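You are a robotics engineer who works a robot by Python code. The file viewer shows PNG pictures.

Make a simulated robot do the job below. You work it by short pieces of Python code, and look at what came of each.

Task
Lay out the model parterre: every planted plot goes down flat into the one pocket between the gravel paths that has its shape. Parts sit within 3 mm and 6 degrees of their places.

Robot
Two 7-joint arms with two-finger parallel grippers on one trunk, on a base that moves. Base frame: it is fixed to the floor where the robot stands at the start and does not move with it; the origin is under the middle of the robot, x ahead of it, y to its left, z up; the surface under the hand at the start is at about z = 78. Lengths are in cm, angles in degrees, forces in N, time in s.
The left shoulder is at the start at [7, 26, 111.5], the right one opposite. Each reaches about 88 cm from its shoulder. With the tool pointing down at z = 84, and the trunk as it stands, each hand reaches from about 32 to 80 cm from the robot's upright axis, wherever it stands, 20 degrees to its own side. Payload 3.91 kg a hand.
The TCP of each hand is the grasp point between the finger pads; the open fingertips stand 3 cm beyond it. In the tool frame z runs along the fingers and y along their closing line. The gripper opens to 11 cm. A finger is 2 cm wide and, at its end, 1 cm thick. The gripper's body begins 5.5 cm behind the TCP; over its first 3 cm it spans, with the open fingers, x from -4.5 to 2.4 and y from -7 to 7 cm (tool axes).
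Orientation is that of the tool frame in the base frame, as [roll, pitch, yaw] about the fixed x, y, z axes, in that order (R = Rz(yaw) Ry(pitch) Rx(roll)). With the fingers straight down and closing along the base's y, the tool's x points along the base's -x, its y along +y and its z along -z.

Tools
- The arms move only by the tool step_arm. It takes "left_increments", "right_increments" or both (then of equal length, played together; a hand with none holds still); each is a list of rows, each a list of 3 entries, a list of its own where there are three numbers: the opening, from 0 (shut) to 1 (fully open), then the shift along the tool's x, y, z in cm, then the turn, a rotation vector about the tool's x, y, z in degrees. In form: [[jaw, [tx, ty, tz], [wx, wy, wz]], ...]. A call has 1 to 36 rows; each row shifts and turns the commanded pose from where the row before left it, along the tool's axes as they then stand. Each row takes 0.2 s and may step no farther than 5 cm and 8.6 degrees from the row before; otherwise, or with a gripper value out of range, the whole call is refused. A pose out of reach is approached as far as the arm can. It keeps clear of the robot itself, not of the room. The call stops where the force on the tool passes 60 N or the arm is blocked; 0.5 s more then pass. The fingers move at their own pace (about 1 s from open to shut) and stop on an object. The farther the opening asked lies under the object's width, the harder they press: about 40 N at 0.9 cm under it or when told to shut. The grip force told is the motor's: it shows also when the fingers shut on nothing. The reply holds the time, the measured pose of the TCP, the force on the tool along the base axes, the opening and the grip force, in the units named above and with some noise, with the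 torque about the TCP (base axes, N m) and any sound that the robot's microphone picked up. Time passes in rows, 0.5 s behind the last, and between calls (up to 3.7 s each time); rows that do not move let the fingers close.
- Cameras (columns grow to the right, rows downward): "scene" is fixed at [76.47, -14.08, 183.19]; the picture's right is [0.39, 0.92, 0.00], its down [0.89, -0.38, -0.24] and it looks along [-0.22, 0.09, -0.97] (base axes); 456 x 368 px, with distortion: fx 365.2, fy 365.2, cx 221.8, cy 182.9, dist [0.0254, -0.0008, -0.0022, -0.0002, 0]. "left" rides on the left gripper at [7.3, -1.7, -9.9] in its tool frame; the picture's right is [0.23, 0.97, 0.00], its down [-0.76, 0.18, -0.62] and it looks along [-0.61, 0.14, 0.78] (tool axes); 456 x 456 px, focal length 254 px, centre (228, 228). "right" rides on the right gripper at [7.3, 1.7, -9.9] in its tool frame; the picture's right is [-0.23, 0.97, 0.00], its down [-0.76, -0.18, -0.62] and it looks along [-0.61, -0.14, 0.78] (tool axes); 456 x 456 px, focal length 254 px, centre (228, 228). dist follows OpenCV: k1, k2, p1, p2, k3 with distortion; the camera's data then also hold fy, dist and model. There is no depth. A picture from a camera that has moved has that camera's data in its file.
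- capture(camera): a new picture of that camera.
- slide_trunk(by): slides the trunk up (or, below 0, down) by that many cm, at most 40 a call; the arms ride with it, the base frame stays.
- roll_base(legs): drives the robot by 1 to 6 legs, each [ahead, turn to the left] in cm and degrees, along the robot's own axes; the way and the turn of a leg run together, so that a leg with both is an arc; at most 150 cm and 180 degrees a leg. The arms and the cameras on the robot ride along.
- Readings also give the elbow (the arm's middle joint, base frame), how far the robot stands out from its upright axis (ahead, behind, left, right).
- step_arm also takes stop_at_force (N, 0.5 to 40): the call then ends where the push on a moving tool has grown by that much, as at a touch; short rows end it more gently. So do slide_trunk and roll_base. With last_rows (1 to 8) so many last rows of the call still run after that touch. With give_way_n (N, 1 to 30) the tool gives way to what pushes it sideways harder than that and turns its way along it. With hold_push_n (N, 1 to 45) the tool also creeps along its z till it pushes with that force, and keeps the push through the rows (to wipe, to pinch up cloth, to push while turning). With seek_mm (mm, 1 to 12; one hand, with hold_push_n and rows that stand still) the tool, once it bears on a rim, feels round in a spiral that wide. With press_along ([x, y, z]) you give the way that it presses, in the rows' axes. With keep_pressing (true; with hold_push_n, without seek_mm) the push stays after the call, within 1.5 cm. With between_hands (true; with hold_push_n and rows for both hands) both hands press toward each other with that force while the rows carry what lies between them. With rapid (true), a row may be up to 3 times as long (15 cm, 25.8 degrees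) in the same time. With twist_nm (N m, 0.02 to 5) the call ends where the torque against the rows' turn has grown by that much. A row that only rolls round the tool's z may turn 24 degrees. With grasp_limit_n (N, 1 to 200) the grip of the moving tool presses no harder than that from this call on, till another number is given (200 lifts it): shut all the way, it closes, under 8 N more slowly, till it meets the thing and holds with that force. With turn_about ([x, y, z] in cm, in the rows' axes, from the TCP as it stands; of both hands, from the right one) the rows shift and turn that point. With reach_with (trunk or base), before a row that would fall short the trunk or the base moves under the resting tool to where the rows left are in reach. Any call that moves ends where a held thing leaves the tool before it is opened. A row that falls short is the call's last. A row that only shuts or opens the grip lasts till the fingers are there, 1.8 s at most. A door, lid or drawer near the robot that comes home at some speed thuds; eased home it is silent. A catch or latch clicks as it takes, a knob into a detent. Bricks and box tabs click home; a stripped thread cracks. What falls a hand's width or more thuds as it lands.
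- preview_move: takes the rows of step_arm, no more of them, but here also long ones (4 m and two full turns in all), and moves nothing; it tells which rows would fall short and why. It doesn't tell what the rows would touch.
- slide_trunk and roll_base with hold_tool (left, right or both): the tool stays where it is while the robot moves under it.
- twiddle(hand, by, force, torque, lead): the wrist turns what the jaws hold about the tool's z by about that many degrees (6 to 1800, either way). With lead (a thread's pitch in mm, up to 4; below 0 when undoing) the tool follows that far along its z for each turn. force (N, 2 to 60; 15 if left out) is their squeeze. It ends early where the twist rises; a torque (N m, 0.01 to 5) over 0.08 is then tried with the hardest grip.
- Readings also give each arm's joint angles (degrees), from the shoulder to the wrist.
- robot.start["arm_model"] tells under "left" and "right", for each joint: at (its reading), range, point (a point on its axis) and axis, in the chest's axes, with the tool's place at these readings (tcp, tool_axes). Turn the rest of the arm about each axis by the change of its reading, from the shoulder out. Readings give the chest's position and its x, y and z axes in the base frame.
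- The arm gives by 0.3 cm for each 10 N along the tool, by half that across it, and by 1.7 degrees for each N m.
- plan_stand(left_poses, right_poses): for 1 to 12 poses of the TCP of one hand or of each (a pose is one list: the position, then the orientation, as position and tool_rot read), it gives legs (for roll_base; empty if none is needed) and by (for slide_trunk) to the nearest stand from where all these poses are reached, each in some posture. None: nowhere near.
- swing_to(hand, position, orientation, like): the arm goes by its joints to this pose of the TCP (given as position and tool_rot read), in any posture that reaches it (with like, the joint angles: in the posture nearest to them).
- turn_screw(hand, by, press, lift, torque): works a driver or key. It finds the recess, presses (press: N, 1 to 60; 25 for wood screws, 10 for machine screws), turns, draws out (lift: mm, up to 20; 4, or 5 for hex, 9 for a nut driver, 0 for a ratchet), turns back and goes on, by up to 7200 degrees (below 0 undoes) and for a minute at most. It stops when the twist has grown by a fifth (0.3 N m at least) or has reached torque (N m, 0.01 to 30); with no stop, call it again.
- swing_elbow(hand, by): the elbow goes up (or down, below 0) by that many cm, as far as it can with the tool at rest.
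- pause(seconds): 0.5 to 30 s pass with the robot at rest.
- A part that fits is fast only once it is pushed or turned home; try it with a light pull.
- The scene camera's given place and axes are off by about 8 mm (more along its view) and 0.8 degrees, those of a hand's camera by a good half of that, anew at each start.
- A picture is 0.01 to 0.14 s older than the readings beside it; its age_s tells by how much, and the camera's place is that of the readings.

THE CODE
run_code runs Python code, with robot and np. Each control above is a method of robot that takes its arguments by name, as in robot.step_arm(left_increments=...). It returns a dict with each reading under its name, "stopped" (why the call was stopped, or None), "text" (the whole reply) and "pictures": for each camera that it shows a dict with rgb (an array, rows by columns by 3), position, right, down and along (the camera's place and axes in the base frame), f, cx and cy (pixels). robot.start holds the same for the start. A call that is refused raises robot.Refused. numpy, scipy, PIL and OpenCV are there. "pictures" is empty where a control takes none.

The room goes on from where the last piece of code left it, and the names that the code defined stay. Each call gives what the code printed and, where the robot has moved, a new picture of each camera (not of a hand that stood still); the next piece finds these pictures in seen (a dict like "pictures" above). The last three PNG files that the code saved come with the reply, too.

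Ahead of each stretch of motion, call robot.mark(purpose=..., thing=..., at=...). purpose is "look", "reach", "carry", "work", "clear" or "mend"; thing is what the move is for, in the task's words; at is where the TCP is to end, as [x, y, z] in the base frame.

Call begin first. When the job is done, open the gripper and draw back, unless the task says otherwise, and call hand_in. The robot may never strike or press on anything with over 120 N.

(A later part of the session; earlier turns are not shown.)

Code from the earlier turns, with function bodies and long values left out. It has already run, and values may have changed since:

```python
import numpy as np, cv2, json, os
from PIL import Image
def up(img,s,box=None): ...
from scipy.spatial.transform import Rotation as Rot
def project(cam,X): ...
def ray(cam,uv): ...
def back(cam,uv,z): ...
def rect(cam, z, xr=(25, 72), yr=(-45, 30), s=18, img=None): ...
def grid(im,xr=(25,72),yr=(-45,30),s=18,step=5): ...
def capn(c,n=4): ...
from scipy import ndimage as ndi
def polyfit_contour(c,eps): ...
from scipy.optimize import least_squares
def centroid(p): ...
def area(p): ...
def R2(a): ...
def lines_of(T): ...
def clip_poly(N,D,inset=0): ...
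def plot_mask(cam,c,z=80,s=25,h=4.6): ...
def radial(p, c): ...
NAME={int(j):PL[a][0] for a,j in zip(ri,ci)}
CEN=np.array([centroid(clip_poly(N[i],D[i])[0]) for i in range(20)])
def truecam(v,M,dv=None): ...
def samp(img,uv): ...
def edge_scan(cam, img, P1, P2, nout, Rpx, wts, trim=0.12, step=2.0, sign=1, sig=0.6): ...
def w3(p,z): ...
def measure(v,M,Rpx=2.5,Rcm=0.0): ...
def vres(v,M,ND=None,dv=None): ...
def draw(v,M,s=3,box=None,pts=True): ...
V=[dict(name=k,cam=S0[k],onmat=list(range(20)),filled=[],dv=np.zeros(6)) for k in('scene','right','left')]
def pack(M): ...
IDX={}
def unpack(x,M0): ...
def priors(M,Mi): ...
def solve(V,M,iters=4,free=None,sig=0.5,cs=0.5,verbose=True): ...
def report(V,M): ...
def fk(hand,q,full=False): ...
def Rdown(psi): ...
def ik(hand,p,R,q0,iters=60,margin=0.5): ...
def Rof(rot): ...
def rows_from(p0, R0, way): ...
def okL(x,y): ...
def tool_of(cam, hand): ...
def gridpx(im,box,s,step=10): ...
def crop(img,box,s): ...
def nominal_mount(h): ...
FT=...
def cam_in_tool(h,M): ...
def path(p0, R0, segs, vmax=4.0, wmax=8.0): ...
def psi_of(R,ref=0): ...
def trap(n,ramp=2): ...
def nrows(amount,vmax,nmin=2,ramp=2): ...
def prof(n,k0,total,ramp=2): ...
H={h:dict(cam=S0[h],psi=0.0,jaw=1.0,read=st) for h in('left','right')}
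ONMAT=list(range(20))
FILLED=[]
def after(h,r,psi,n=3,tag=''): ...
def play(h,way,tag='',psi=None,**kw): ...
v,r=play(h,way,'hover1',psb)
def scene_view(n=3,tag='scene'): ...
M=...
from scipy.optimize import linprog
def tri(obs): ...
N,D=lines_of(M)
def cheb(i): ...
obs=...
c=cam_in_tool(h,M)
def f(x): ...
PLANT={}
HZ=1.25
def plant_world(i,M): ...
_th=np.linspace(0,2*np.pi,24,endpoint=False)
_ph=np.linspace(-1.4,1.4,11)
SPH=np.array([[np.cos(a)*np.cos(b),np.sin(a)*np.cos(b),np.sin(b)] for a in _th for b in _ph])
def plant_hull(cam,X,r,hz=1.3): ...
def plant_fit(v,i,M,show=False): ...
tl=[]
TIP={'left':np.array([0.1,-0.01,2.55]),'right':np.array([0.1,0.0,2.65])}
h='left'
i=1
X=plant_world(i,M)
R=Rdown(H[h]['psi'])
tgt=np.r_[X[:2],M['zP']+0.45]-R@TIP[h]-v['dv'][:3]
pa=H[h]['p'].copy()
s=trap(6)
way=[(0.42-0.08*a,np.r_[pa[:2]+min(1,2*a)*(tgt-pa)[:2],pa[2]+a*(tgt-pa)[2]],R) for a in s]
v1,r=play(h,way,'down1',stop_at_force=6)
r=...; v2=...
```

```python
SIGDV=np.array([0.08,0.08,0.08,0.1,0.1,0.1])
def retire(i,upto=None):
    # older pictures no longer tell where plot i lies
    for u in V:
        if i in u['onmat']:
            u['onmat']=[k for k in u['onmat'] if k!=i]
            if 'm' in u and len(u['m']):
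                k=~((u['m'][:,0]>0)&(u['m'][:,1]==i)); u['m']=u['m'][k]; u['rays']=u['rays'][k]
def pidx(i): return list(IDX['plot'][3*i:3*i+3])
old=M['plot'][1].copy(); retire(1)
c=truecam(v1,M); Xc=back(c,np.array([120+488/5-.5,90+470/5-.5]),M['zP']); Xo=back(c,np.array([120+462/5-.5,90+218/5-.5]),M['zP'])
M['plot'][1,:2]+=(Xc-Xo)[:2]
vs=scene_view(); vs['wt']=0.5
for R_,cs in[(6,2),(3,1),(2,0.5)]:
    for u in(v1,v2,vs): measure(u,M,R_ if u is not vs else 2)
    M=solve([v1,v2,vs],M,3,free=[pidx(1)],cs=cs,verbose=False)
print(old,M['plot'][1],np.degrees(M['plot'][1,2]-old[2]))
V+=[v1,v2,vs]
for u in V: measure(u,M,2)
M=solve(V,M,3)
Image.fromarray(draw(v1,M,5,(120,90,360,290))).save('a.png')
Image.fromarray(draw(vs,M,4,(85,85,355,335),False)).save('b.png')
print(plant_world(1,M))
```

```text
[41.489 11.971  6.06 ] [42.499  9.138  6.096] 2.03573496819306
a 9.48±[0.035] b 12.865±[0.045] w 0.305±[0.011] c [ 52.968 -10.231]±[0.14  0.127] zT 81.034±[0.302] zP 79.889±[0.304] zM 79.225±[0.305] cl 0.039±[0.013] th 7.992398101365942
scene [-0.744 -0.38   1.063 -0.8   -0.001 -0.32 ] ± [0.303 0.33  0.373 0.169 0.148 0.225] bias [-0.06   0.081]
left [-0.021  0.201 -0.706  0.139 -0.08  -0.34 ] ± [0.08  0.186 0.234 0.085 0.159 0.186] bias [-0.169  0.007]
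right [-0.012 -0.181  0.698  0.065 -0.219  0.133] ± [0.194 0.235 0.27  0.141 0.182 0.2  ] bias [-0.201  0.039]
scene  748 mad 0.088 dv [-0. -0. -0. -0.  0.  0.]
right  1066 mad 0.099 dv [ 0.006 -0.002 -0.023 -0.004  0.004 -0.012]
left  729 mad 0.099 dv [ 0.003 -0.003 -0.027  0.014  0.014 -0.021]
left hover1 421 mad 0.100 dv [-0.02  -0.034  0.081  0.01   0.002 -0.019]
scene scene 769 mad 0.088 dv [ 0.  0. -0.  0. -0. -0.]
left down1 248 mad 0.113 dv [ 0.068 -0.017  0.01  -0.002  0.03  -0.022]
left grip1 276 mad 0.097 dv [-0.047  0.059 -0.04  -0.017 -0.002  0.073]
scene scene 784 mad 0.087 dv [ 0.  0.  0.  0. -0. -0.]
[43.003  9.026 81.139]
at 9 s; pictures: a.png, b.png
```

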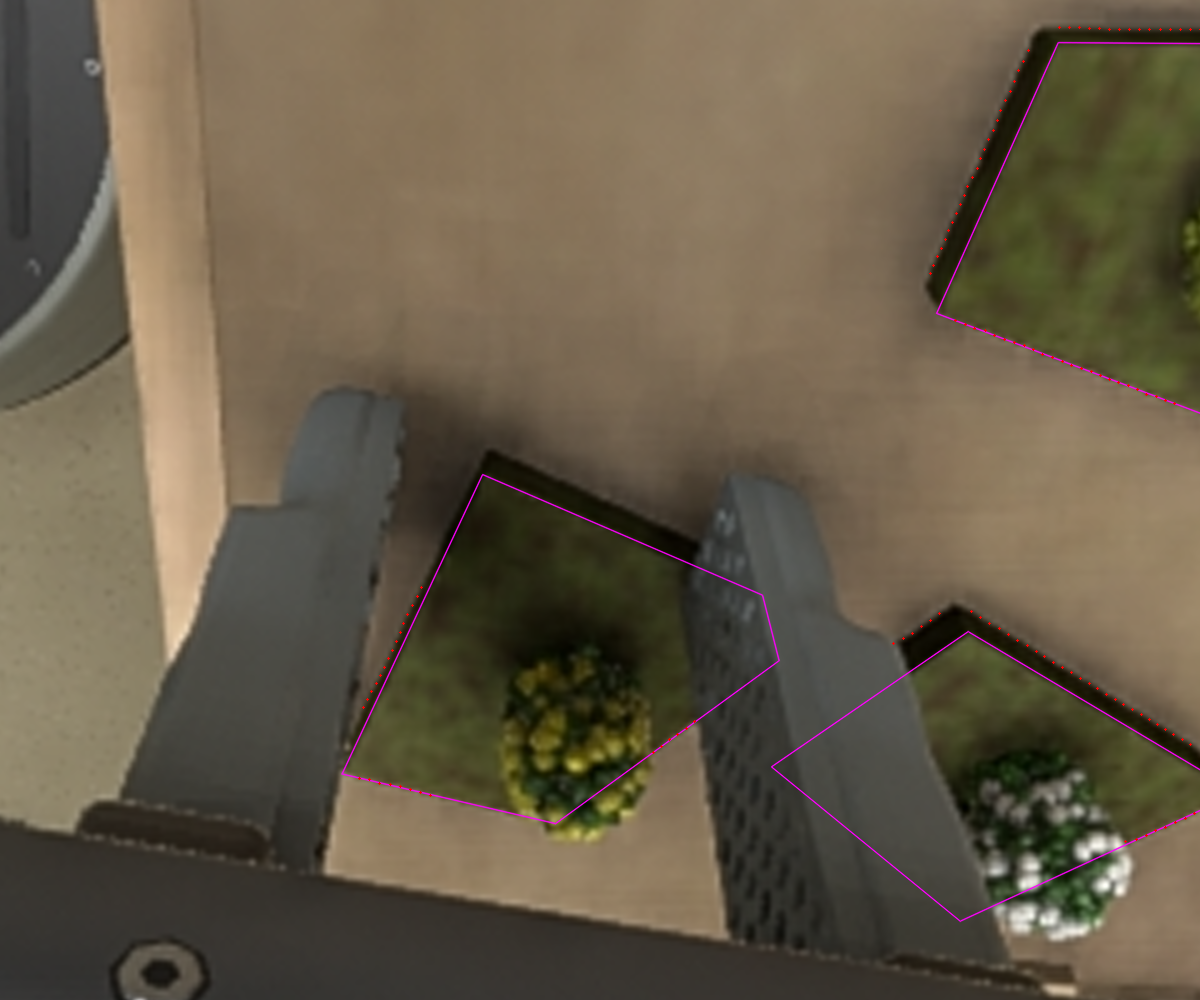

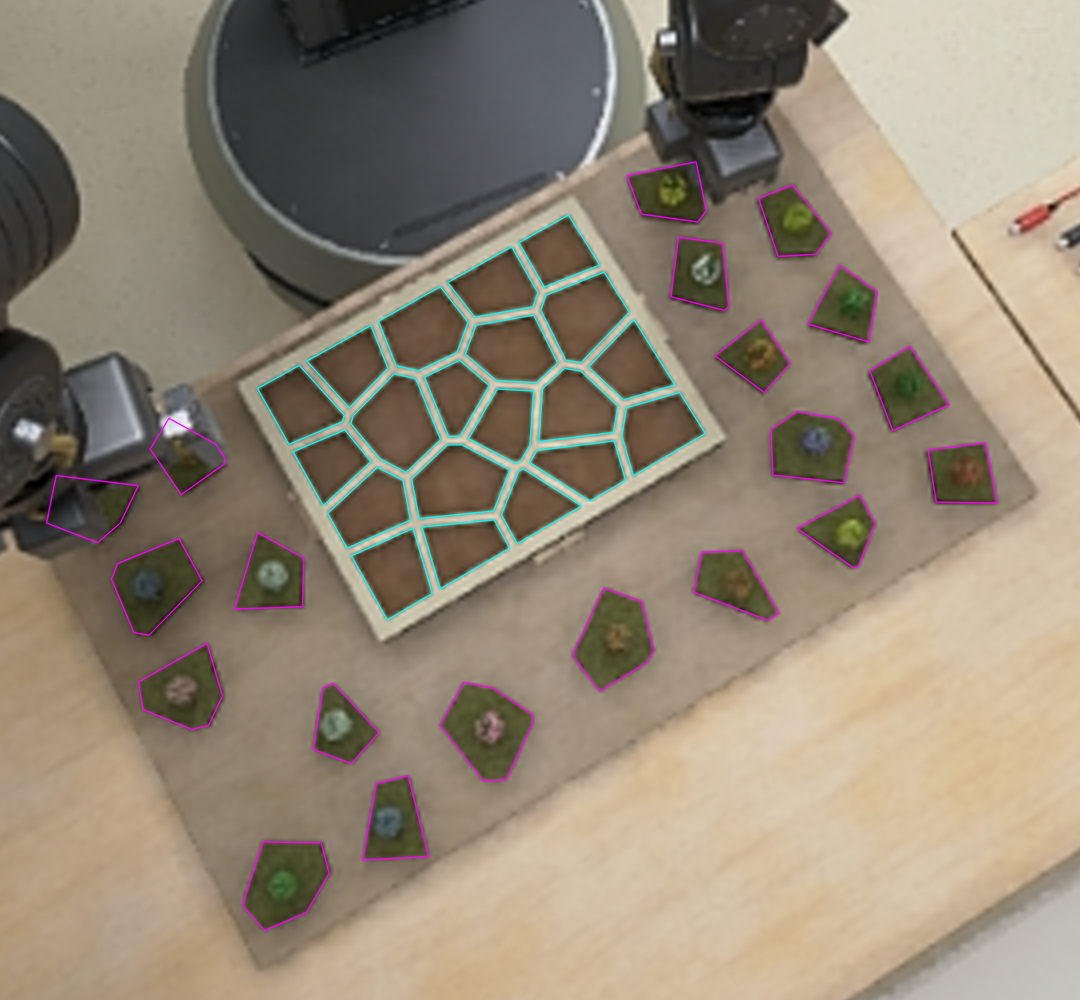

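```python
def tool_true(v,M):
    c=truecam(v,M); ct=cam_in_tool(v['name'],M); R=c['R']@ct['R'].T
    return c['position']-R@ct['position'],R
def measure(v,M,Rpx=2.5,Rcm=0.0):
    cam=truecam(v,M); img=v['cam']['rgb'].astype(np.float32); N,D=lines_of(M); Rt=R2(M['th']); rows=[]
    def rp(X): return min(14,max(Rpx,Rcm*cam['f']/np.linalg.norm(X-cam['position'])))
    def add(e,ok,kind,i,j):
        for k in np.where(ok)[0]: rows.append((kind,i,j,*e['uv'][k],e['sc'][k]))
    def gravel(c): return (c[:,1]>70)&(c[:,0]>1.04*c[:,2])&(c[:,1]>0.9*c[:,0])&(c[:,2]>0.66*c[:,1])
    for i in range(20):
        if i in v['filled']: continue
        p,ed=clip_poly(N[i],D[i]); pw=p@Rt.T+M['c']
        for k,j in enumerate(ed):
            P1=w3(pw[k],M['zT'])
            e=edge_scan(cam,img,P1,w3(pw[(k+1)%len(p)],M['zT']),w3(Rt@N[i,j],0),rp(P1),[0.2,0.5,0.3])
            if e is None: continue
            ci_,co=e['cin'],e['cout']
            add(e,(e['g']>0.08*co[:,1])&gravel(co)&(ci_[:,0]>1.15*ci_[:,2])&(ci_[:,0]>=ci_[:,1])&(ci_[:,1]<0.75*co[:,1]),0,i,j)
    for i in v['onmat']:
        p,ed=clip_poly(N[i],D[i],M['cl']); q=M['plot'][i]; Rp=R2(q[2]); pw=(p-CEN[i])@Rp.T+q[:2]
        X=plant_world(i,M); dd=(X-cam['position'])@cam['along']
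        if dd<3: continue
        hl=plant_hull(cam,X,1.3,1.55)
        for k,j in enumerate(ed):
            n=Rp@N[i,j]; face=(cam['position'][:2]-pw[k])@n
            kind=2 if face>0 else 1; z=M['zM'] if face>0 else M['zP']
            P1=w3(pw[k],z);P2=w3(pw[(k+1)%len(p)],z)
            e=edge_scan(cam,img,P1,P2,w3(n,0),rp(P1),[0.45,0,0.55])
            if e is None: continue
            ci_,co=e['cin'],e['cout']
            ok=(e['g']>np.maximum(3,0.055*co[:,0]))&(co[:,0]>1.13*co[:,2])&(co[:,0]>1.04*co[:,1])&(co[:,2]>0.6*co[:,1])&(ci_[:,2]<0.72*co[:,2])&(ci_[:,1]>=ci_[:,0]-9)&(ci_[:,1]>1.25*ci_[:,2])&(ci_[:,1]<135)
            ok&=np.array([cv2.pointPolygonTest(hl,(float(a),float(b)),False)<0 for a,b in e['uv']])
            add(e,ok,kind,i,j)
    r=np.array(rows).reshape(-1,6)
    if v['name']!='scene' and len(r):
        r=r[~handmask(v)[np.round(r[:,4]).astype(int),np.round(r[:,3]).astype(int)]]
    v['m']=r
    c0_=dict(v['cam']); c0_.update(right=np.array([1.,0,0]),down=np.array([0,1.,0]),along=np.array([0,0,1.]))
    v['rays']=ray(c0_,r[:,3:5]) if len(r) else np.zeros((0,3))
    return r
def handmask(v):
    if 'hm' in v: return v['hm']
    h=v['name']; c=cam_in_tool(h,M); w=v.get('width',11.0); m=np.zeros((456,456),np.uint8); t=TIP[h]
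    for sg in(-1,1):
        for (z0,z1,t0,t1,x0) in[(0,-2.6,1.0,1.15,1.0),(-2.2,-8.2,1.5,1.9,1.15)]:
            P_=np.array([[t[0]+sx*x0,t[1]+sg*(w/2+tt),t[2]+z] for sx in(-1,1) for z,th_ in((z0,t0),(z1,t1)) for tt in(-0.05,th_)])
            cv2.fillConvexPoly(m,cv2.convexHull(np.round(project(c,P_)).astype(np.int32)),1)
    body=[(0,283),(40,241),(418,302),(456,345),(456,456),(0,456)] if h=='left' else [(0,370),(8,322),(456,258),(456,456),(0,456)]
    cv2.fillPoly(m,[np.array(body,np.int32)],1)
    v['hm']=cv2.dilate(m,np.ones((5,5),np.uint8))>0; return v['hm']
def locate(v,free=None,R0=5):
    global M
    for R_,cs in[(R0,1.5),(2.5,0.7),(2,0.4)]:
        measure(v,M,R_); M=solve([v],M,2,free=free if free else [[IDX['biasscene'][0]]],cs=cs,verbose=False)
    r=vres(v,M); return len(r),round(1.48*np.median(np.abs(r)),3)
def sync(h,v):
    H[h]['p'],H[h]['R']=tool_true(v,M); H[h]['psi']=psi_of(H[h]['R'],H[h]['psi'])
def showmask(im,v,s,box):
    m=up(handmask(v).astype(np.uint8)*255,s,box)>127; im=im.copy(); e=m^ndi.binary_erosion(m); im[e]=(255,255,0); return im
h='left'; i=1; sync(h,v2); X=plant_world(i,M); R=Rdown(-90)
tgt=np.r_[X[:2],M['zP']+0.45]-R@TIP[h]; pa=H[h]['p'].copy(); print(pa,tgt)
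sx=prof(5,3,9); sz=np.array([0.15,0.35,0.5,0.55,0.55,0.5,0.35,0.12,0])
way=[(0.34,pa+a*(tgt-pa)+[0,0,z],R) for a,z in zip(sx,sz)]
robot.mark(purpose='mend',thing='yellow planted plot',at=[float(a) for a in tgt])
v3,r=play(h,way,'down1b',stop_at_force=6)
print(locate(v3),v3['dv']); k=(v3['m'][:,0]>0)&(v3['m'][:,1]==1); print(k.sum(),np.median(np.abs(vres(v3,M)[k])))
pt,Rt_=tool_true(v3,M); print('true',pt,np.degrees(Rt_[:2,2]),psi_of(Rt_),'plant in tool',Rt_.T@(plant_world(i,M)-pt))
box=(120,90,360,290); Image.fromarray(showmask(draw(v3,M,5,box),v3,5,box)).save('a.png')
```

```text
[41.976 11.613 82.872] [43.013  8.926 82.889]
down1b t 11.2 stopped None | camTCP [42.94  9.04 82.82] psi -90.06 tilt [ 0.13 -0.11] | read [43.04, 9.02, 82.74] [179.9, 0.1, 90.1] F [-0.3, 0.1, 0.5] w 3.73 g 0.1 q [111.2, 6.9, -125.7, 117.1, -51.7, 4.9, 105.2]
(352, np.float64(0.17)) [ 0.04  -0.094  0.074  0.033  0.029  0.117]
65 0.16267624404632502
true [42.994  8.955 82.886] [ 0.101 -0.073] -89.94723947450905 plant in tool [0.072 0.006 1.747]
at 11 s; pictures: scene, left, a.png
```

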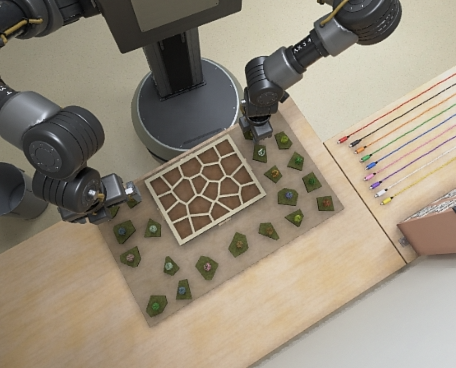

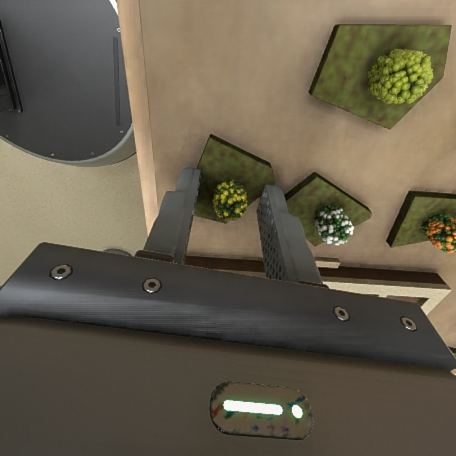

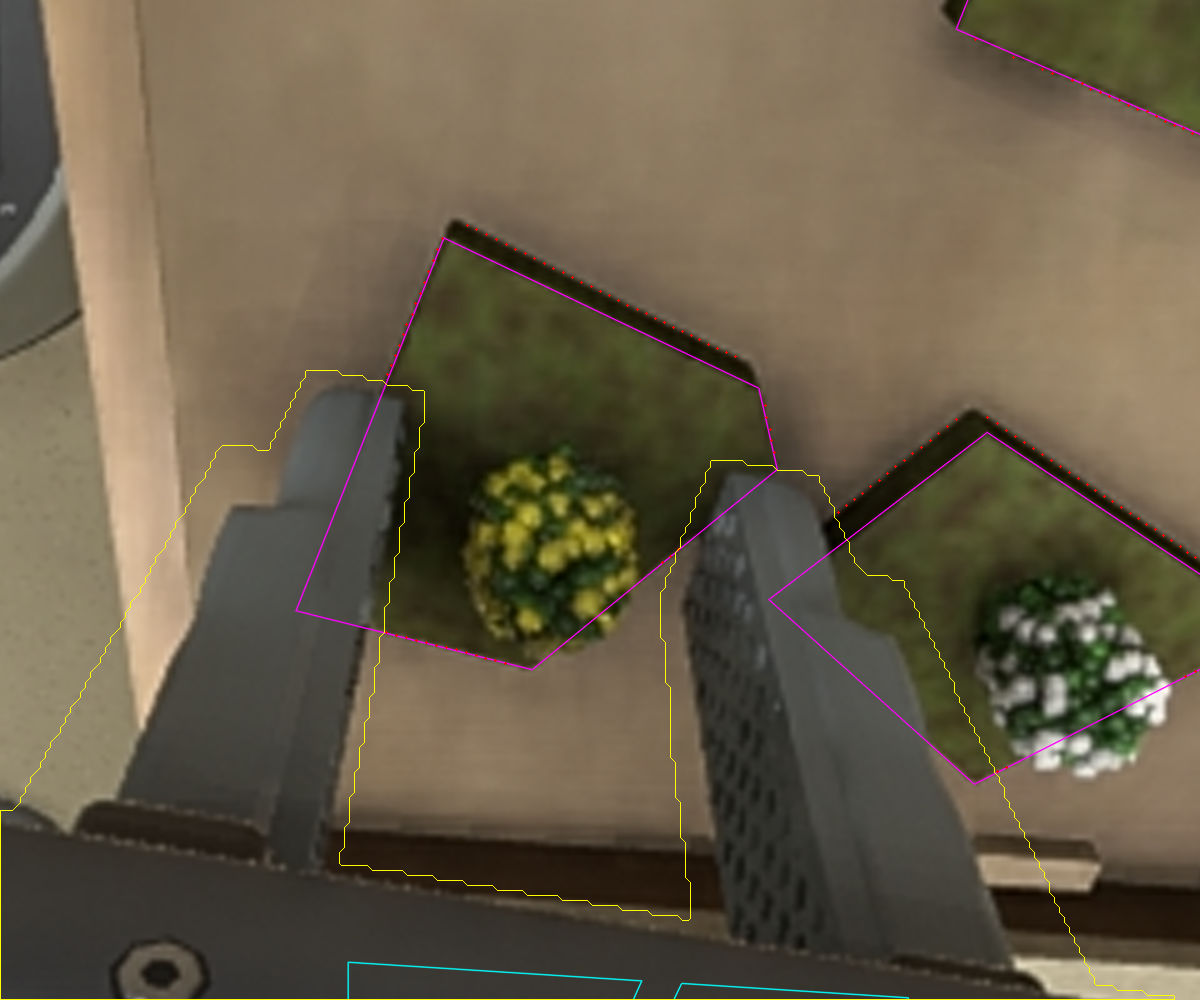

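```python
robot.mark(purpose='reach',thing='yellow planted plot',at=[float(a) for a in tgt])
r=robot.step_arm(left_increments=[[0,[0,0,0],[0,0,0]]],grasp_limit_n=20); H[h]['jaw']=0
v4=after(h,r,H[h]['psi'],tag='grip1b')
V.append(v3)
M=solve(V,M,2,verbose=False)
before=M['plot'][1].copy()
print(locate(v4,[pidx(1)]),v4['dv'],before,M['plot'][1])
Image.fromarray(showmask(draw(v4,M,5,box),v4,5,box)).save('a.png')
```

```text
grip1b t 13.0 stopped None | camTCP [42.93  9.04 82.84] psi -90.06 tilt [ 0.07 -0.09] | read [43.02, 9.02, 82.77] [179.9, 0.1, 90.1] F [0.8, 0.3, 0.6] w 1.53 g 19.3 q [111.3, 6.9, -125.6, 117.1, -51.8, 5.0, 105.2]
(373, np.float64(0.128)) [ 0.021 -0.078  0.043  0.016 -0.019  0.082] [42.484  9.211  6.089] [42.46   9.217  6.089]
at 13 s; pictures: scene, left, a.png
```

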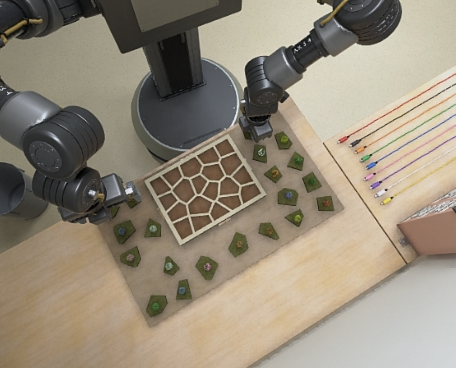

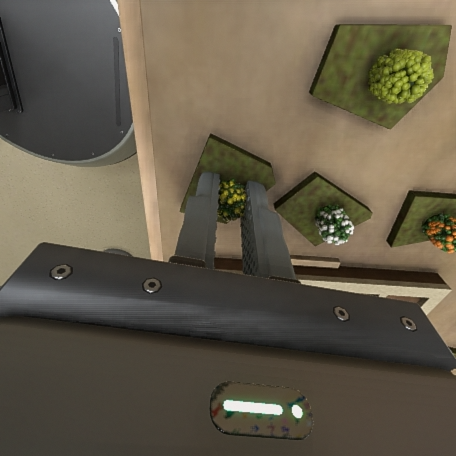

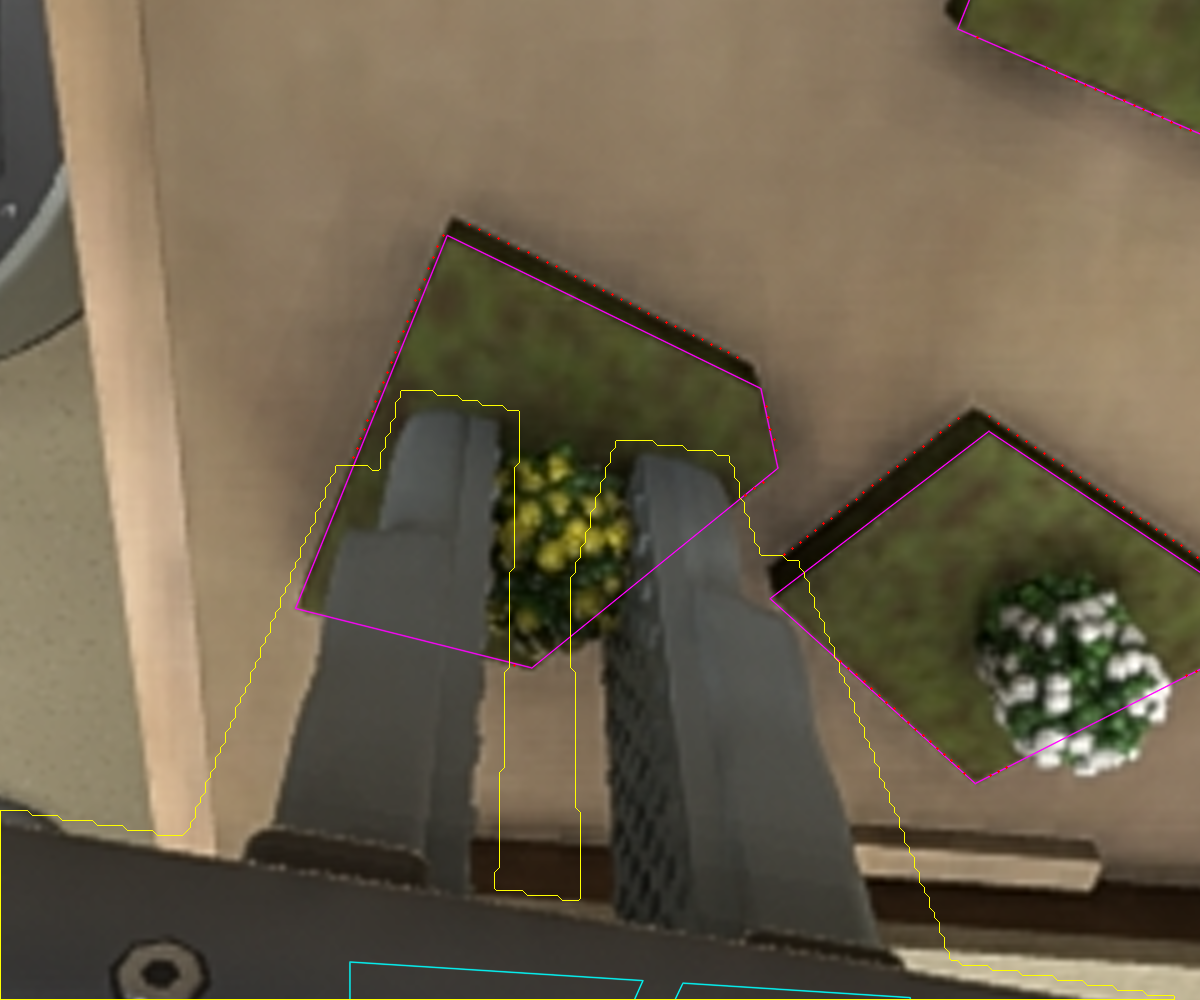

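```python
def Rz3(a): return Rot.from_euler('z',a).as_matrix()
def poly_local(i,M):
    N,D=lines_of(M); p,ed=clip_poly(N[i],D[i],M['cl']); return p-CEN[i],ed,N[i],D[i]
def pocket_xy(i,M): return R2(M['th'])@CEN[i]+M['c']
def thick(M): return M['zP']-M['zM']
ZSEAT=0.2   # plot top over the paths when seated (first guess)
GX0,GY0,GS=30.,-50.,5
def heightmap(skip=()):
    hm=np.full((60*GS,85*GS),M['zM'],np.float32)
    def px(P): return np.round(np.stack([(P[:,1]-GY0)*GS,(P[:,0]-GX0)*GS],1)).astype(np.int32)
    cr=np.array([[1,1],[1,-1],[-1,-1],[-1,1]])*[M['a']+1.3,M['b']+1.3]
    cv2.fillConvexPoly(hm,px(cr@R2(M['th']).T+M['c']),float(M['zT']))
    pl=[]
    for i in ONMAT+FILLED:
        if i in skip: continue
        q=M['plot'][i] if i in ONMAT else np.r_[pocket_xy(i,M),M['th']]; z=M['zP'] if i in ONMAT else M['zT']+ZSEAT
        cv2.fillConvexPoly(hm,px(poly_local(i,M)[0]@R2(q[2]).T+q[:2]),float(z)); pl.append((R2(q[2])@PLANT[i][:2]+q[:2],z+2.7))
    for c,z in pl: cv2.circle(hm,tuple(map(int,px(c[None])[0])),int(1.15*GS),float(z),-1)
    return cv2.dilate(hm,cv2.getStructuringElement(cv2.MORPH_ELLIPSE,(5,5)))
def body_pts(h,width,held):
    t=TIP[h]; P_=[[t[0]+x,t[1]+sg*(width/2+y),t[2]] for sg in(-1,1) for x in(-1,-.5,0,.5,1) for y in(0,.5,1)]
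    if held is not None:
        p=poly_local(held['i'],M)[0]; b=np.concatenate([p[k]+np.linspace(0,1,12)[:,None]*(p[(k+1)%len(p)]-p[k]) for k in range(len(p))]); b=np.concatenate([b,b*0.66,b*0.33])
        P_=np.concatenate([P_,np.c_[b,np.full(len(b),-thick(M))]@held['R'].T+held['t']])
    return np.array(P_)
def clearance(hm,pts,p,R):
    W=pts@R.T+p; ix=np.clip(np.round((W[:,0]-GX0)*GS).astype(int),0,hm.shape[0]-1); iy=np.clip(np.round((W[:,1]-GY0)*GS).astype(int),0,hm.shape[1]-1)
    return (W[:,2]-hm[ix,iy]).min()
def transfer(h,p1,R1,psi1,jaw0,jaw1,held=None,margin=0.7,vmax=4.0):
    p0,R0,psi0=H[h]['p'],H[h]['R'],H[h]['psi']; hm=heightmap(); pts=body_pts(h,min(jaw0,jaw1)*11 if held is None else 1.6,held)
    if held is None: pts=np.concatenate([pts,body_pts(h,max(jaw0,jaw1)*11,None)])
    T0=Rot.from_matrix(Rdown(psi0).T@R0).as_rotvec(); T1=Rot.from_matrix(Rdown(psi1).T@R1).as_rotvec()
    def Rat(a): return Rdown(psi0+a*(psi1-psi0))@Rot.from_rotvec(T0+a*(T1-T0)).as_matrix()
    dist=np.linalg.norm((p1-p0)[:2]); nh=max(nrows(dist,vmax),nrows(psi1-psi0,8.3),4)
    aa=np.linspace(0,1,61); need=np.array([-clearance(hm,pts,np.r_[(p0+a*(p1-p0))[:2],0],Rat(a)) for a in aa])
    zc=max(need.max()+margin+0.3,p0[2],p1[2])
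    best=None
    for k0 in range(0,5):
        for k1 in range(0,5):
            n=k0+nh+k1
            if best is not None and n>=best[0]: continue
            nu=nrows(zc-p0[2],2.2,2,1); nd=nrows(zc-p1[2],1.7,2,1.5)
            if max(nu,nd)>n: continue
            a=prof(nh,k0,n); z=p0[2]+(zc-p0[2])*prof(nu,0,n,1)+(p1[2]-zc)*prof(nd,n-nd,n,1.5)
            af=np.interp(np.arange(0,n+.01,.25),np.arange(n+1),np.r_[0,a]); zf=np.interp(np.arange(0,n+.01,.25),np.arange(n+1),np.r_[p0[2],z])
            mv=np.minimum(af,1-af)*(dist+abs(np.radians(psi1-psi0))*3.5)
            nd_=np.maximum(np.interp(af,aa,need),np.maximum(np.interp(af-.01,aa,need),np.interp(af+.01,aa,need)))
            if np.all((mv<0.02)|(zf-nd_>=np.minimum(margin,0.25+mv*0.6))): best=(n,a,z)
    n,a,z=best
    way=[]
    for k in range(n):
        way.append((jaw0 if a[k]<0.2 else jaw1,np.r_[(p0+a[k]*(p1-p0))[:2],z[k]],Rat(a[k])))
    return way
def grab_pose(i,v):
    p,R=tool_true(v,M); q=M['plot'][i]
    return dict(i=i,R=R.T@Rz3(q[2]),t=R.T@(np.r_[q[:2],M['zP']]-p),view=v)
def place_pose(held,gap):
    # tool pose that has the plot's underside gap over the paths
    R=Rz3(M['th'])@held['R'].T; return np.r_[pocket_xy(held['i'],M),M['zT']+gap+thick(M)]-R@held['t'],R
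def held_mask(v,held,grow=3):
    c=cam_in_tool(v['name'],M); p=poly_local(held['i'],M)[0]
    P_=np.concatenate([np.c_[p,np.full(len(p),z)] for z in(0,-thick(M))])@held['R'].T+held['t']
    m=np.zeros((456,456),np.uint8); cv2.fillConvexPoly(m,cv2.convexHull(np.round(project(c,P_)).astype(np.int32)),1)
    return cv2.dilate(m,cv2.getStructuringElement(cv2.MORPH_ELLIPSE,(2*grow+1,2*grow+1)))>0
def draw_held(im,v,held,s,box,col=(255,0,255)):
    c=cam_in_tool(v['name'],M); p=poly_local(held['i'],M)[0]; im=im.copy()
    for z,cl_ in((0,col),(-thick(M),(255,160,0))):
        u=(project(c,np.c_[p,np.full(len(p),z)]@held['R'].T+held['t'])-box[:2]+0.5)*s-0.5
        cv2.polylines(im,[np.round(u*16).astype(np.int32)],True,cl_,1,cv2.LINE_AA,4)
    return im
held=grab_pose(1,v4); sync(h,v4); ONMAT.remove(1)
p1,R1=place_pose(held,0.5); psi1=psi_of(R1,H[h]['psi']); print(p1,psi1)
way=transfer(h,p1,R1,psi1,0,0,held)
print(np.array([np.r_[w[1],psi_of(w[2],psi1)] for w in way]))
print(robot.preview_move(left_increments=rows_from(H[h]['p'],H[h]['R'],way))['text'])
robot.mark(purpose='carry',thing='yellow planted plot',at=[float(p1[0]),float(p1[1]),float(p1[2]-0.95)])
v5,r=play(h,way,'over1',psi1)
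v5['hm']=handmask(v5)|held_mask(v5,held)
print(locate(v5),v5['dv']); pt,Rt_=tool_true(v5,M); print('true',pt,pt-p1,np.degrees(Rot.from_matrix(Rt_@R1.T).as_rotvec()))
Image.fromarray(draw_held(draw(v5,M,5,box),v5,held,5,box)).save('a.png')
Image.fromarray(up(v5['cam']['rgb'],5,box)).save('b.png')
```

```text
[45.097 -5.71  85.196] -70.84786473645133
[[ 42.96    8.97   84.29  -89.978]
 [ 43.11    7.946  85.696 -88.643]
 [ 43.507   5.214  85.696 -85.084]
 [ 44.029   1.63   85.696 -80.413]
 [ 44.55   -1.955  85.696 -75.742]
 [ 44.948  -4.686  85.696 -72.183]
 [ 45.097  -5.71   85.446 -70.848]
 [ 45.097  -5.71   85.196 -70.848]]
every row is in reach
over1 t 15.0 stopped None | camTCP [44.97 -5.66 85.11] psi -70.97 tilt [ 0.06 -0.15] | read [45.06, -5.57, 85.13] [180.0, 0.3, 109.1] F [-0.3, -0.5, 0.0] w 1.53 g 19.3 q [110.5, -11.9, -118.3, 94.1, -56.0, 17.7, 125.5]
(862, np.float64(0.123)) [ 0.142 -0.058  0.043  0.005  0.05   0.03 ]
true [45.105 -5.718 85.15 ] [ 0.008 -0.008 -0.046] [-0.11   0.101 -0.088]
at 15 s; pictures: scene, left, a.png, b.png
```

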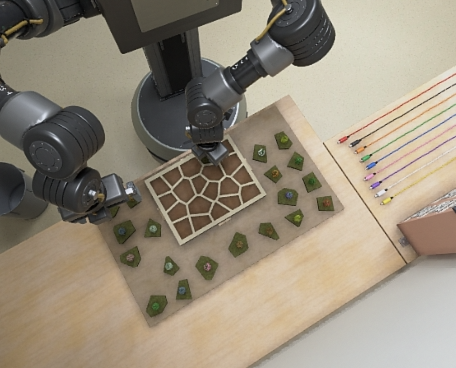

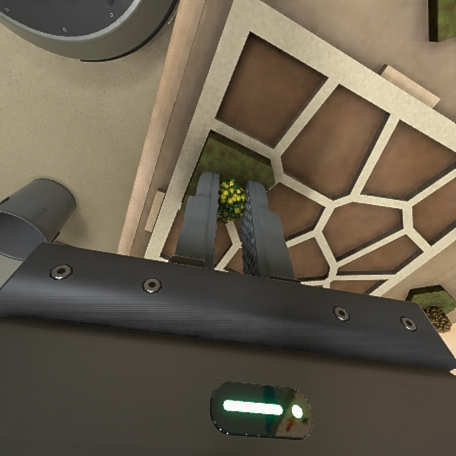

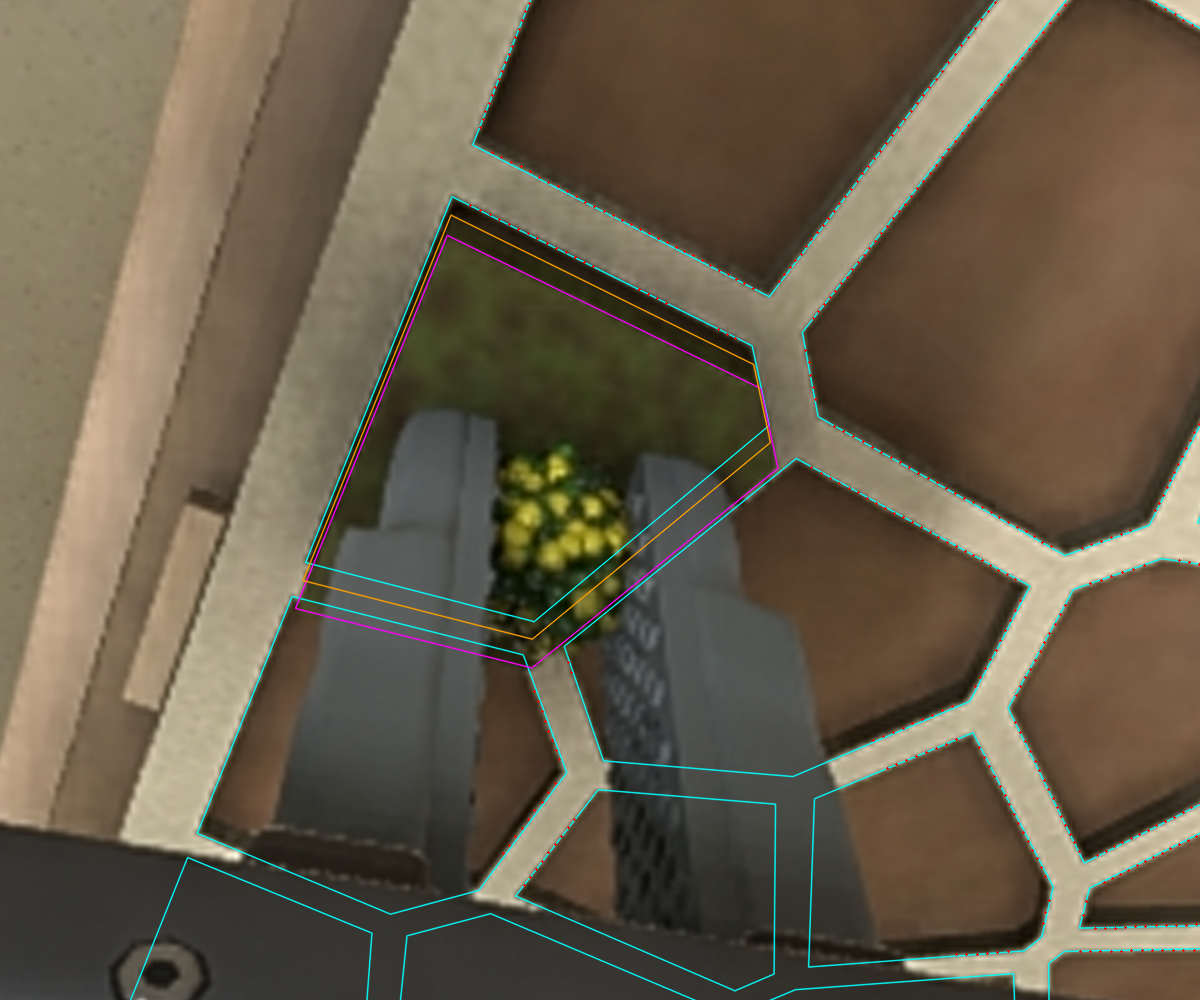

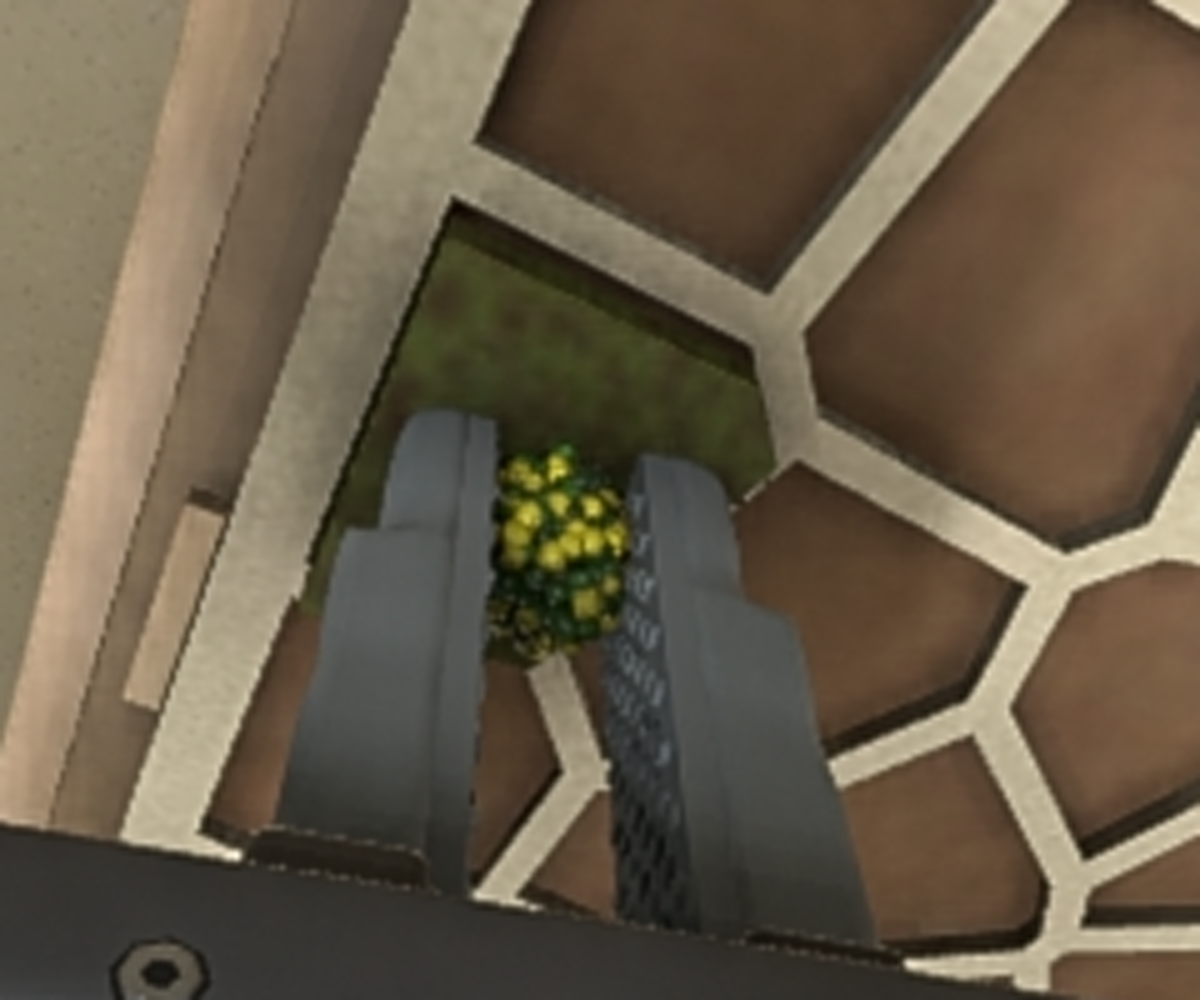

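```python
def held_tex(v,held,s=30,hw=4.0):
    c=cam_in_tool(v['name'],M); g=np.arange(-hw,hw,1/s); X,Y=np.meshgrid(g,g)
    uv=project(c,np.stack([X,Y,0*X],-1)@held['R'].T+held['t']).astype(np.float32)
    im=cv2.remap(v['cam']['rgb'].astype(np.float32),uv[...,0],uv[...,1],cv2.INTER_CUBIC)
    vv=dict(name=v['name'],width=v['width']); hm=handmask(vv).astype(np.uint8)
    pc=np.r_[PLANT[held['i']][:2],HZ]@held['R'].T+held['t']; cv2.fillConvexPoly(hm,np.round(plant_hull(c,pc,1.25,1.5)).astype(np.int32),1)
    m=cv2.remap(hm,uv[...,0],uv[...,1],cv2.INTER_NEAREST)==0
    pm=np.zeros(m.shape,np.uint8); cv2.fillConvexPoly(pm,np.round((poly_local(held['i'],M)[0]+hw)*s).astype(np.int32),1)
    m&=ndi.binary_erosion(pm>0,iterations=int(0.2*s))
    f=np.log(np.maximum(im[...,1],0)+8); w=m.astype(np.float32)
    gb=lambda a,sg: cv2.GaussianBlur(a*w,(0,0),sg)/(cv2.GaussianBlur(w,(0,0),sg)+1e-4)
    return gb(f,0.04*s)-gb(f,0.3*s),m,X,Y
def slip(va,vb,held,s=30):
    A,ma,X,Y=held_tex(va,held); B,mb,_,_=held_tex(vb,held); m=ndi.binary_erosion(ma&mb,iterations=2)
    pc=PLANT[held['i']][:2]; P_=np.stack([X[m],Y[m]],1)[::2]; a=A[m][::2]
    def f(x):
        Q=(P_-pc)@R2(np.radians(x[2])).T+pc+x[:2]
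        b=ndi.map_coordinates(B,[(Q[:,1]+4)*s,(Q[:,0]+4)*s],order=1); return b/b.std()-a/a.std()
    r=least_squares(f,[0,0,0],x_scale=[0.05,0.05,1],diff_step=None,jac='3-point')
    return r.x,1-np.mean(r.fun**2)/2,m.sum()/s/s
print(slip(v4,v5,held),slip(v3,v4,held))
retire(1); V+=[v4,v5]
for u in V: measure(u,M,2)
M=solve(V,M,3)
held=grab_pose(1,v4); pt,Rt_=tool_true(v5,M); p1,R1=place_pose(held,0.5); print('true',pt,pt-p1,np.degrees(Rot.from_matrix(Rt_@R1.T).as_rotvec()))
# depth of the pockets: profile down the far walls
cam=truecam(v5,M); N,D=lines_of(M); img=v5['cam']['rgb'].astype(np.float32)
zs=np.arange(0.2,-1.01,-0.05); out=[]
for i_,j_ in[(4,6),(3,5),(7,11),(7,10),(4,19),(3,7)]:
    p,ed=clip_poly(N[i_],D[i_]); pw=p@R2(M['th']).T+M['c']; k=ed.index(j_); t=np.linspace(.25,.75,15)[:,None]; L=pw[k]+t*(pw[(k+1)%len(p)]-pw[k])
    out.append([samp(img,project(cam,np.c_[L,np.full(15,M['zT']+z)]))[:,0].mean() for z in zs])
print(np.c_[zs,np.round(np.array(out).T)])
```

```text
(array([-0.002, -0.004, -0.214]), np.float32(0.97219473), np.float64(4.1611111111111105)) (array([-0.008,  0.023,  0.237]), np.float32(0.9193105), np.float64(4.121111111111111))
a 9.472±[0.027] b 12.855±[0.036] w 0.302±[0.004] c [ 52.867 -10.22 ]±[0.117 0.105] zT 81.035±[0.294] zP 79.873±[0.295] zM 79.216±[0.295] cl 0.035±[0.007] th 7.8273729711637845
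scene [-0.843 -0.582  1.166 -0.869  0.037 -0.156] ± [0.278 0.319 0.346 0.166 0.138 0.19 ] bias [-0.07   0.065]
left [-0.017  0.233 -0.699  0.192 -0.159 -0.238] ± [0.074 0.184 0.231 0.062 0.131 0.157] bias [-0.19  -0.018]
right [ 0.    -0.293  0.622  0.1   -0.34   0.253] ± [0.168 0.221 0.259 0.13  0.165 0.179] bias [-0.223  0.012]
scene  796 mad 0.084 dv [-0. -0. -0. -0.  0.  0.]
right  1080 mad 0.103 dv [ 0.    -0.    -0.025 -0.004  0.006 -0.02 ]
left  734 mad 0.104 dv [-0.01  -0.013 -0.063  0.008  0.04  -0.06 ]
left hover1 394 mad 0.132 dv [-0.034  0.018  0.068 -0.035  0.028 -0.042]
scene scene 820 mad 0.083 dv [ 0.  0. -0.  0. -0.  0.]
left down1 231 mad 0.126 dv [ 0.041  0.021 -0.009  0.017  0.017 -0.055]
left grip1 262 mad 0.095 dv [-0.069  0.1   -0.054 -0.007  0.007  0.037]
scene scene 820 mad 0.085 dv [-0.  0.  0.  0. -0. -0.]
left down1b 288 mad 0.101 dv [ 0.002 -0.043  0.031  0.    -0.033  0.065]
left grip1b 373 mad 0.112 dv [ 0.    -0.054  0.031 -0.001 -0.027  0.062]
left over1 862 mad 0.079 dv [ 0.082 -0.022  0.023 -0.018  0.027 -0.003]
true [45.045 -5.688 85.134] [ 0.014 -0.018 -0.059] [-0.12   0.091  0.112]
[[  0.2  187.   216.   206.   214.    65.   213.  ]
 [  0.15 190.   219.   209.   213.    66.   215.  ]
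 [  0.1  191.   218.   209.   209.    66.   215.  ]
 [  0.05 179.   199.   193.   192.    67.   198.  ]
 [  0.   146.   158.   154.   156.    68.   160.  ]
 [ -0.05 105.   109.   107.   116.    69.   114.  ]
 [ -0.1   70.    78.    75.    88.    70.    81.  ]
 [ -0.15  49.    65.    62.    72.    70.    66.  ]
 [ -0.2   41.    63.    60.    60.    71.    63.  ]
 [ -0.25  40.    65.    62.    57.    72.    64.  ]
 [ -0.3   41.    66.    61.    59.    72.    65.  ]
 [ -0.35  42.    66.    61.    62.    73.    66.  ]
 [ -0.4   44.    68.    63.    66.    73.    68.  ]
 [ -0.45  50.    73.    70.    70.    73.    73.  ]
 [ -0.5   61.    81.    81.    76.    72.    79.  ]
 [ -0.55  72.    89.    91.    81.    72.    85.  ]
 [ -0.6   78.    94.    95.    85.    71.    89.  ]
 [ -0.65  80.    96.    97.    89.    70.    92.  ]
 [ -0.7   81.    97.    98.    92.    70.    94.  ]
 [ -0.75  82.    98.   100.    96.    70.    95.  ]
 [ -0.8   83.    99.   102.   100.    70.    96.  ]
 [ -0.85  84.   100.   104.   106.    70.    98.  ]
 [ -0.9   85.   101.   107.   111.    69.   100.  ]
 [ -0.95  87.   103.   109.   117.    69.   102.  ]
 [ -1.    89.   104.   112.   121.    69.   104.  ]]
at 15 s; pictures: none, as the robot has not moved
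```

```python
DEPTH=0.5; ZSEAT=0.16
def apply_slip(held,x):
    pc=PLANT[held['i']][:2]; Rs=Rz3(np.radians(x[2])); ts=np.r_[pc+x[:2]-R2(np.radians(x[2]))@pc,0]
    return dict(held,R=held['R']@Rs,t=held['t']+held['R']@ts)
def plot_err(v,held):
    p,R=tool_true(v,M); Rp=R@held['R']; t=R@held['t']+p
    return np.r_[t[:2]-pocket_xy(held['i'],M),t[2]-thick(M)-M['zT']],np.degrees(Rot.from_matrix(Rp@Rz3(M['th']).T).as_rotvec())
def insert_way(h,held,press=0.12):
    p0,R0=H[h]['p'],H[h]['R']; p1,R1=place_pose(held,-DEPTH-press); pe,_=place_pose(held,0.12)
    zs=[p0[2]+(pe[2]-p0[2])*a for a in(0.45,0.8,1)]; n=int(np.ceil((pe[2]-p1[2])/0.16)); zs+=list(np.linspace(pe[2],p1[2],n+1)[1:])
    return [(0,np.r_[p1[:2],z],R1) for z in zs],p1
hs=apply_slip(held,slip(v4,v5,held)[0]); sync(h,v5); print(plot_err(v5,hs))
way,p1=insert_way(h,hs)
robot.mark(purpose='carry',thing='yellow planted plot',at=[float(a) for a in p1])
v6,r=play(h,way,'in1',stop_at_force=6)
v6['hm']=handmask(v6)|held_mask(v6,hs)
print(locate(v6),v6['dv']); sl=slip(v4,v6,held); print('slip',sl,'err',plot_err(v6,apply_slip(held,sl[0])))
Image.fromarray(draw_held(draw(v6,M,5,box,False),v6,hs,5,box)).save('a.png')
Image.fromarray(up(v6['cam']['rgb'],5,box)).save('b.png')
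```

```text
(array([ 0.006, -0.027,  0.441]), array([-0.12 ,  0.091, -0.124]))
in1 t 17.4 stopped stopped in row 8 (left hand): the force on the tool changed by as much as was asked; the commanded pose now lies on the row's line, as far along as the tool got | camTCP [45.18 -5.71 84.25] psi -70.96 tilt [-0.02 -0.14] | read [45.12, -5.57, 84.11] [180.0, 0.2, 109.0] F [0.1, 0.2, 0.5] w 1.53 g 19.6 q [109.4, -12.1, -118.8, 93.7, -55.8, 16.8, 125.1]
(820, np.float64(0.09)) [-0.121  0.068 -0.034 -0.004  0.019 -0.06 ]
slip (array([-0.005, -0.004, -0.316]), np.float32(0.9732719), np.float64(4.125555555555556)) err (array([ 0.009,  0.016, -0.473]), array([-0.093,  0.165, -0.254]))
at 17 s; pictures: scene, left, a.png, b.png
```

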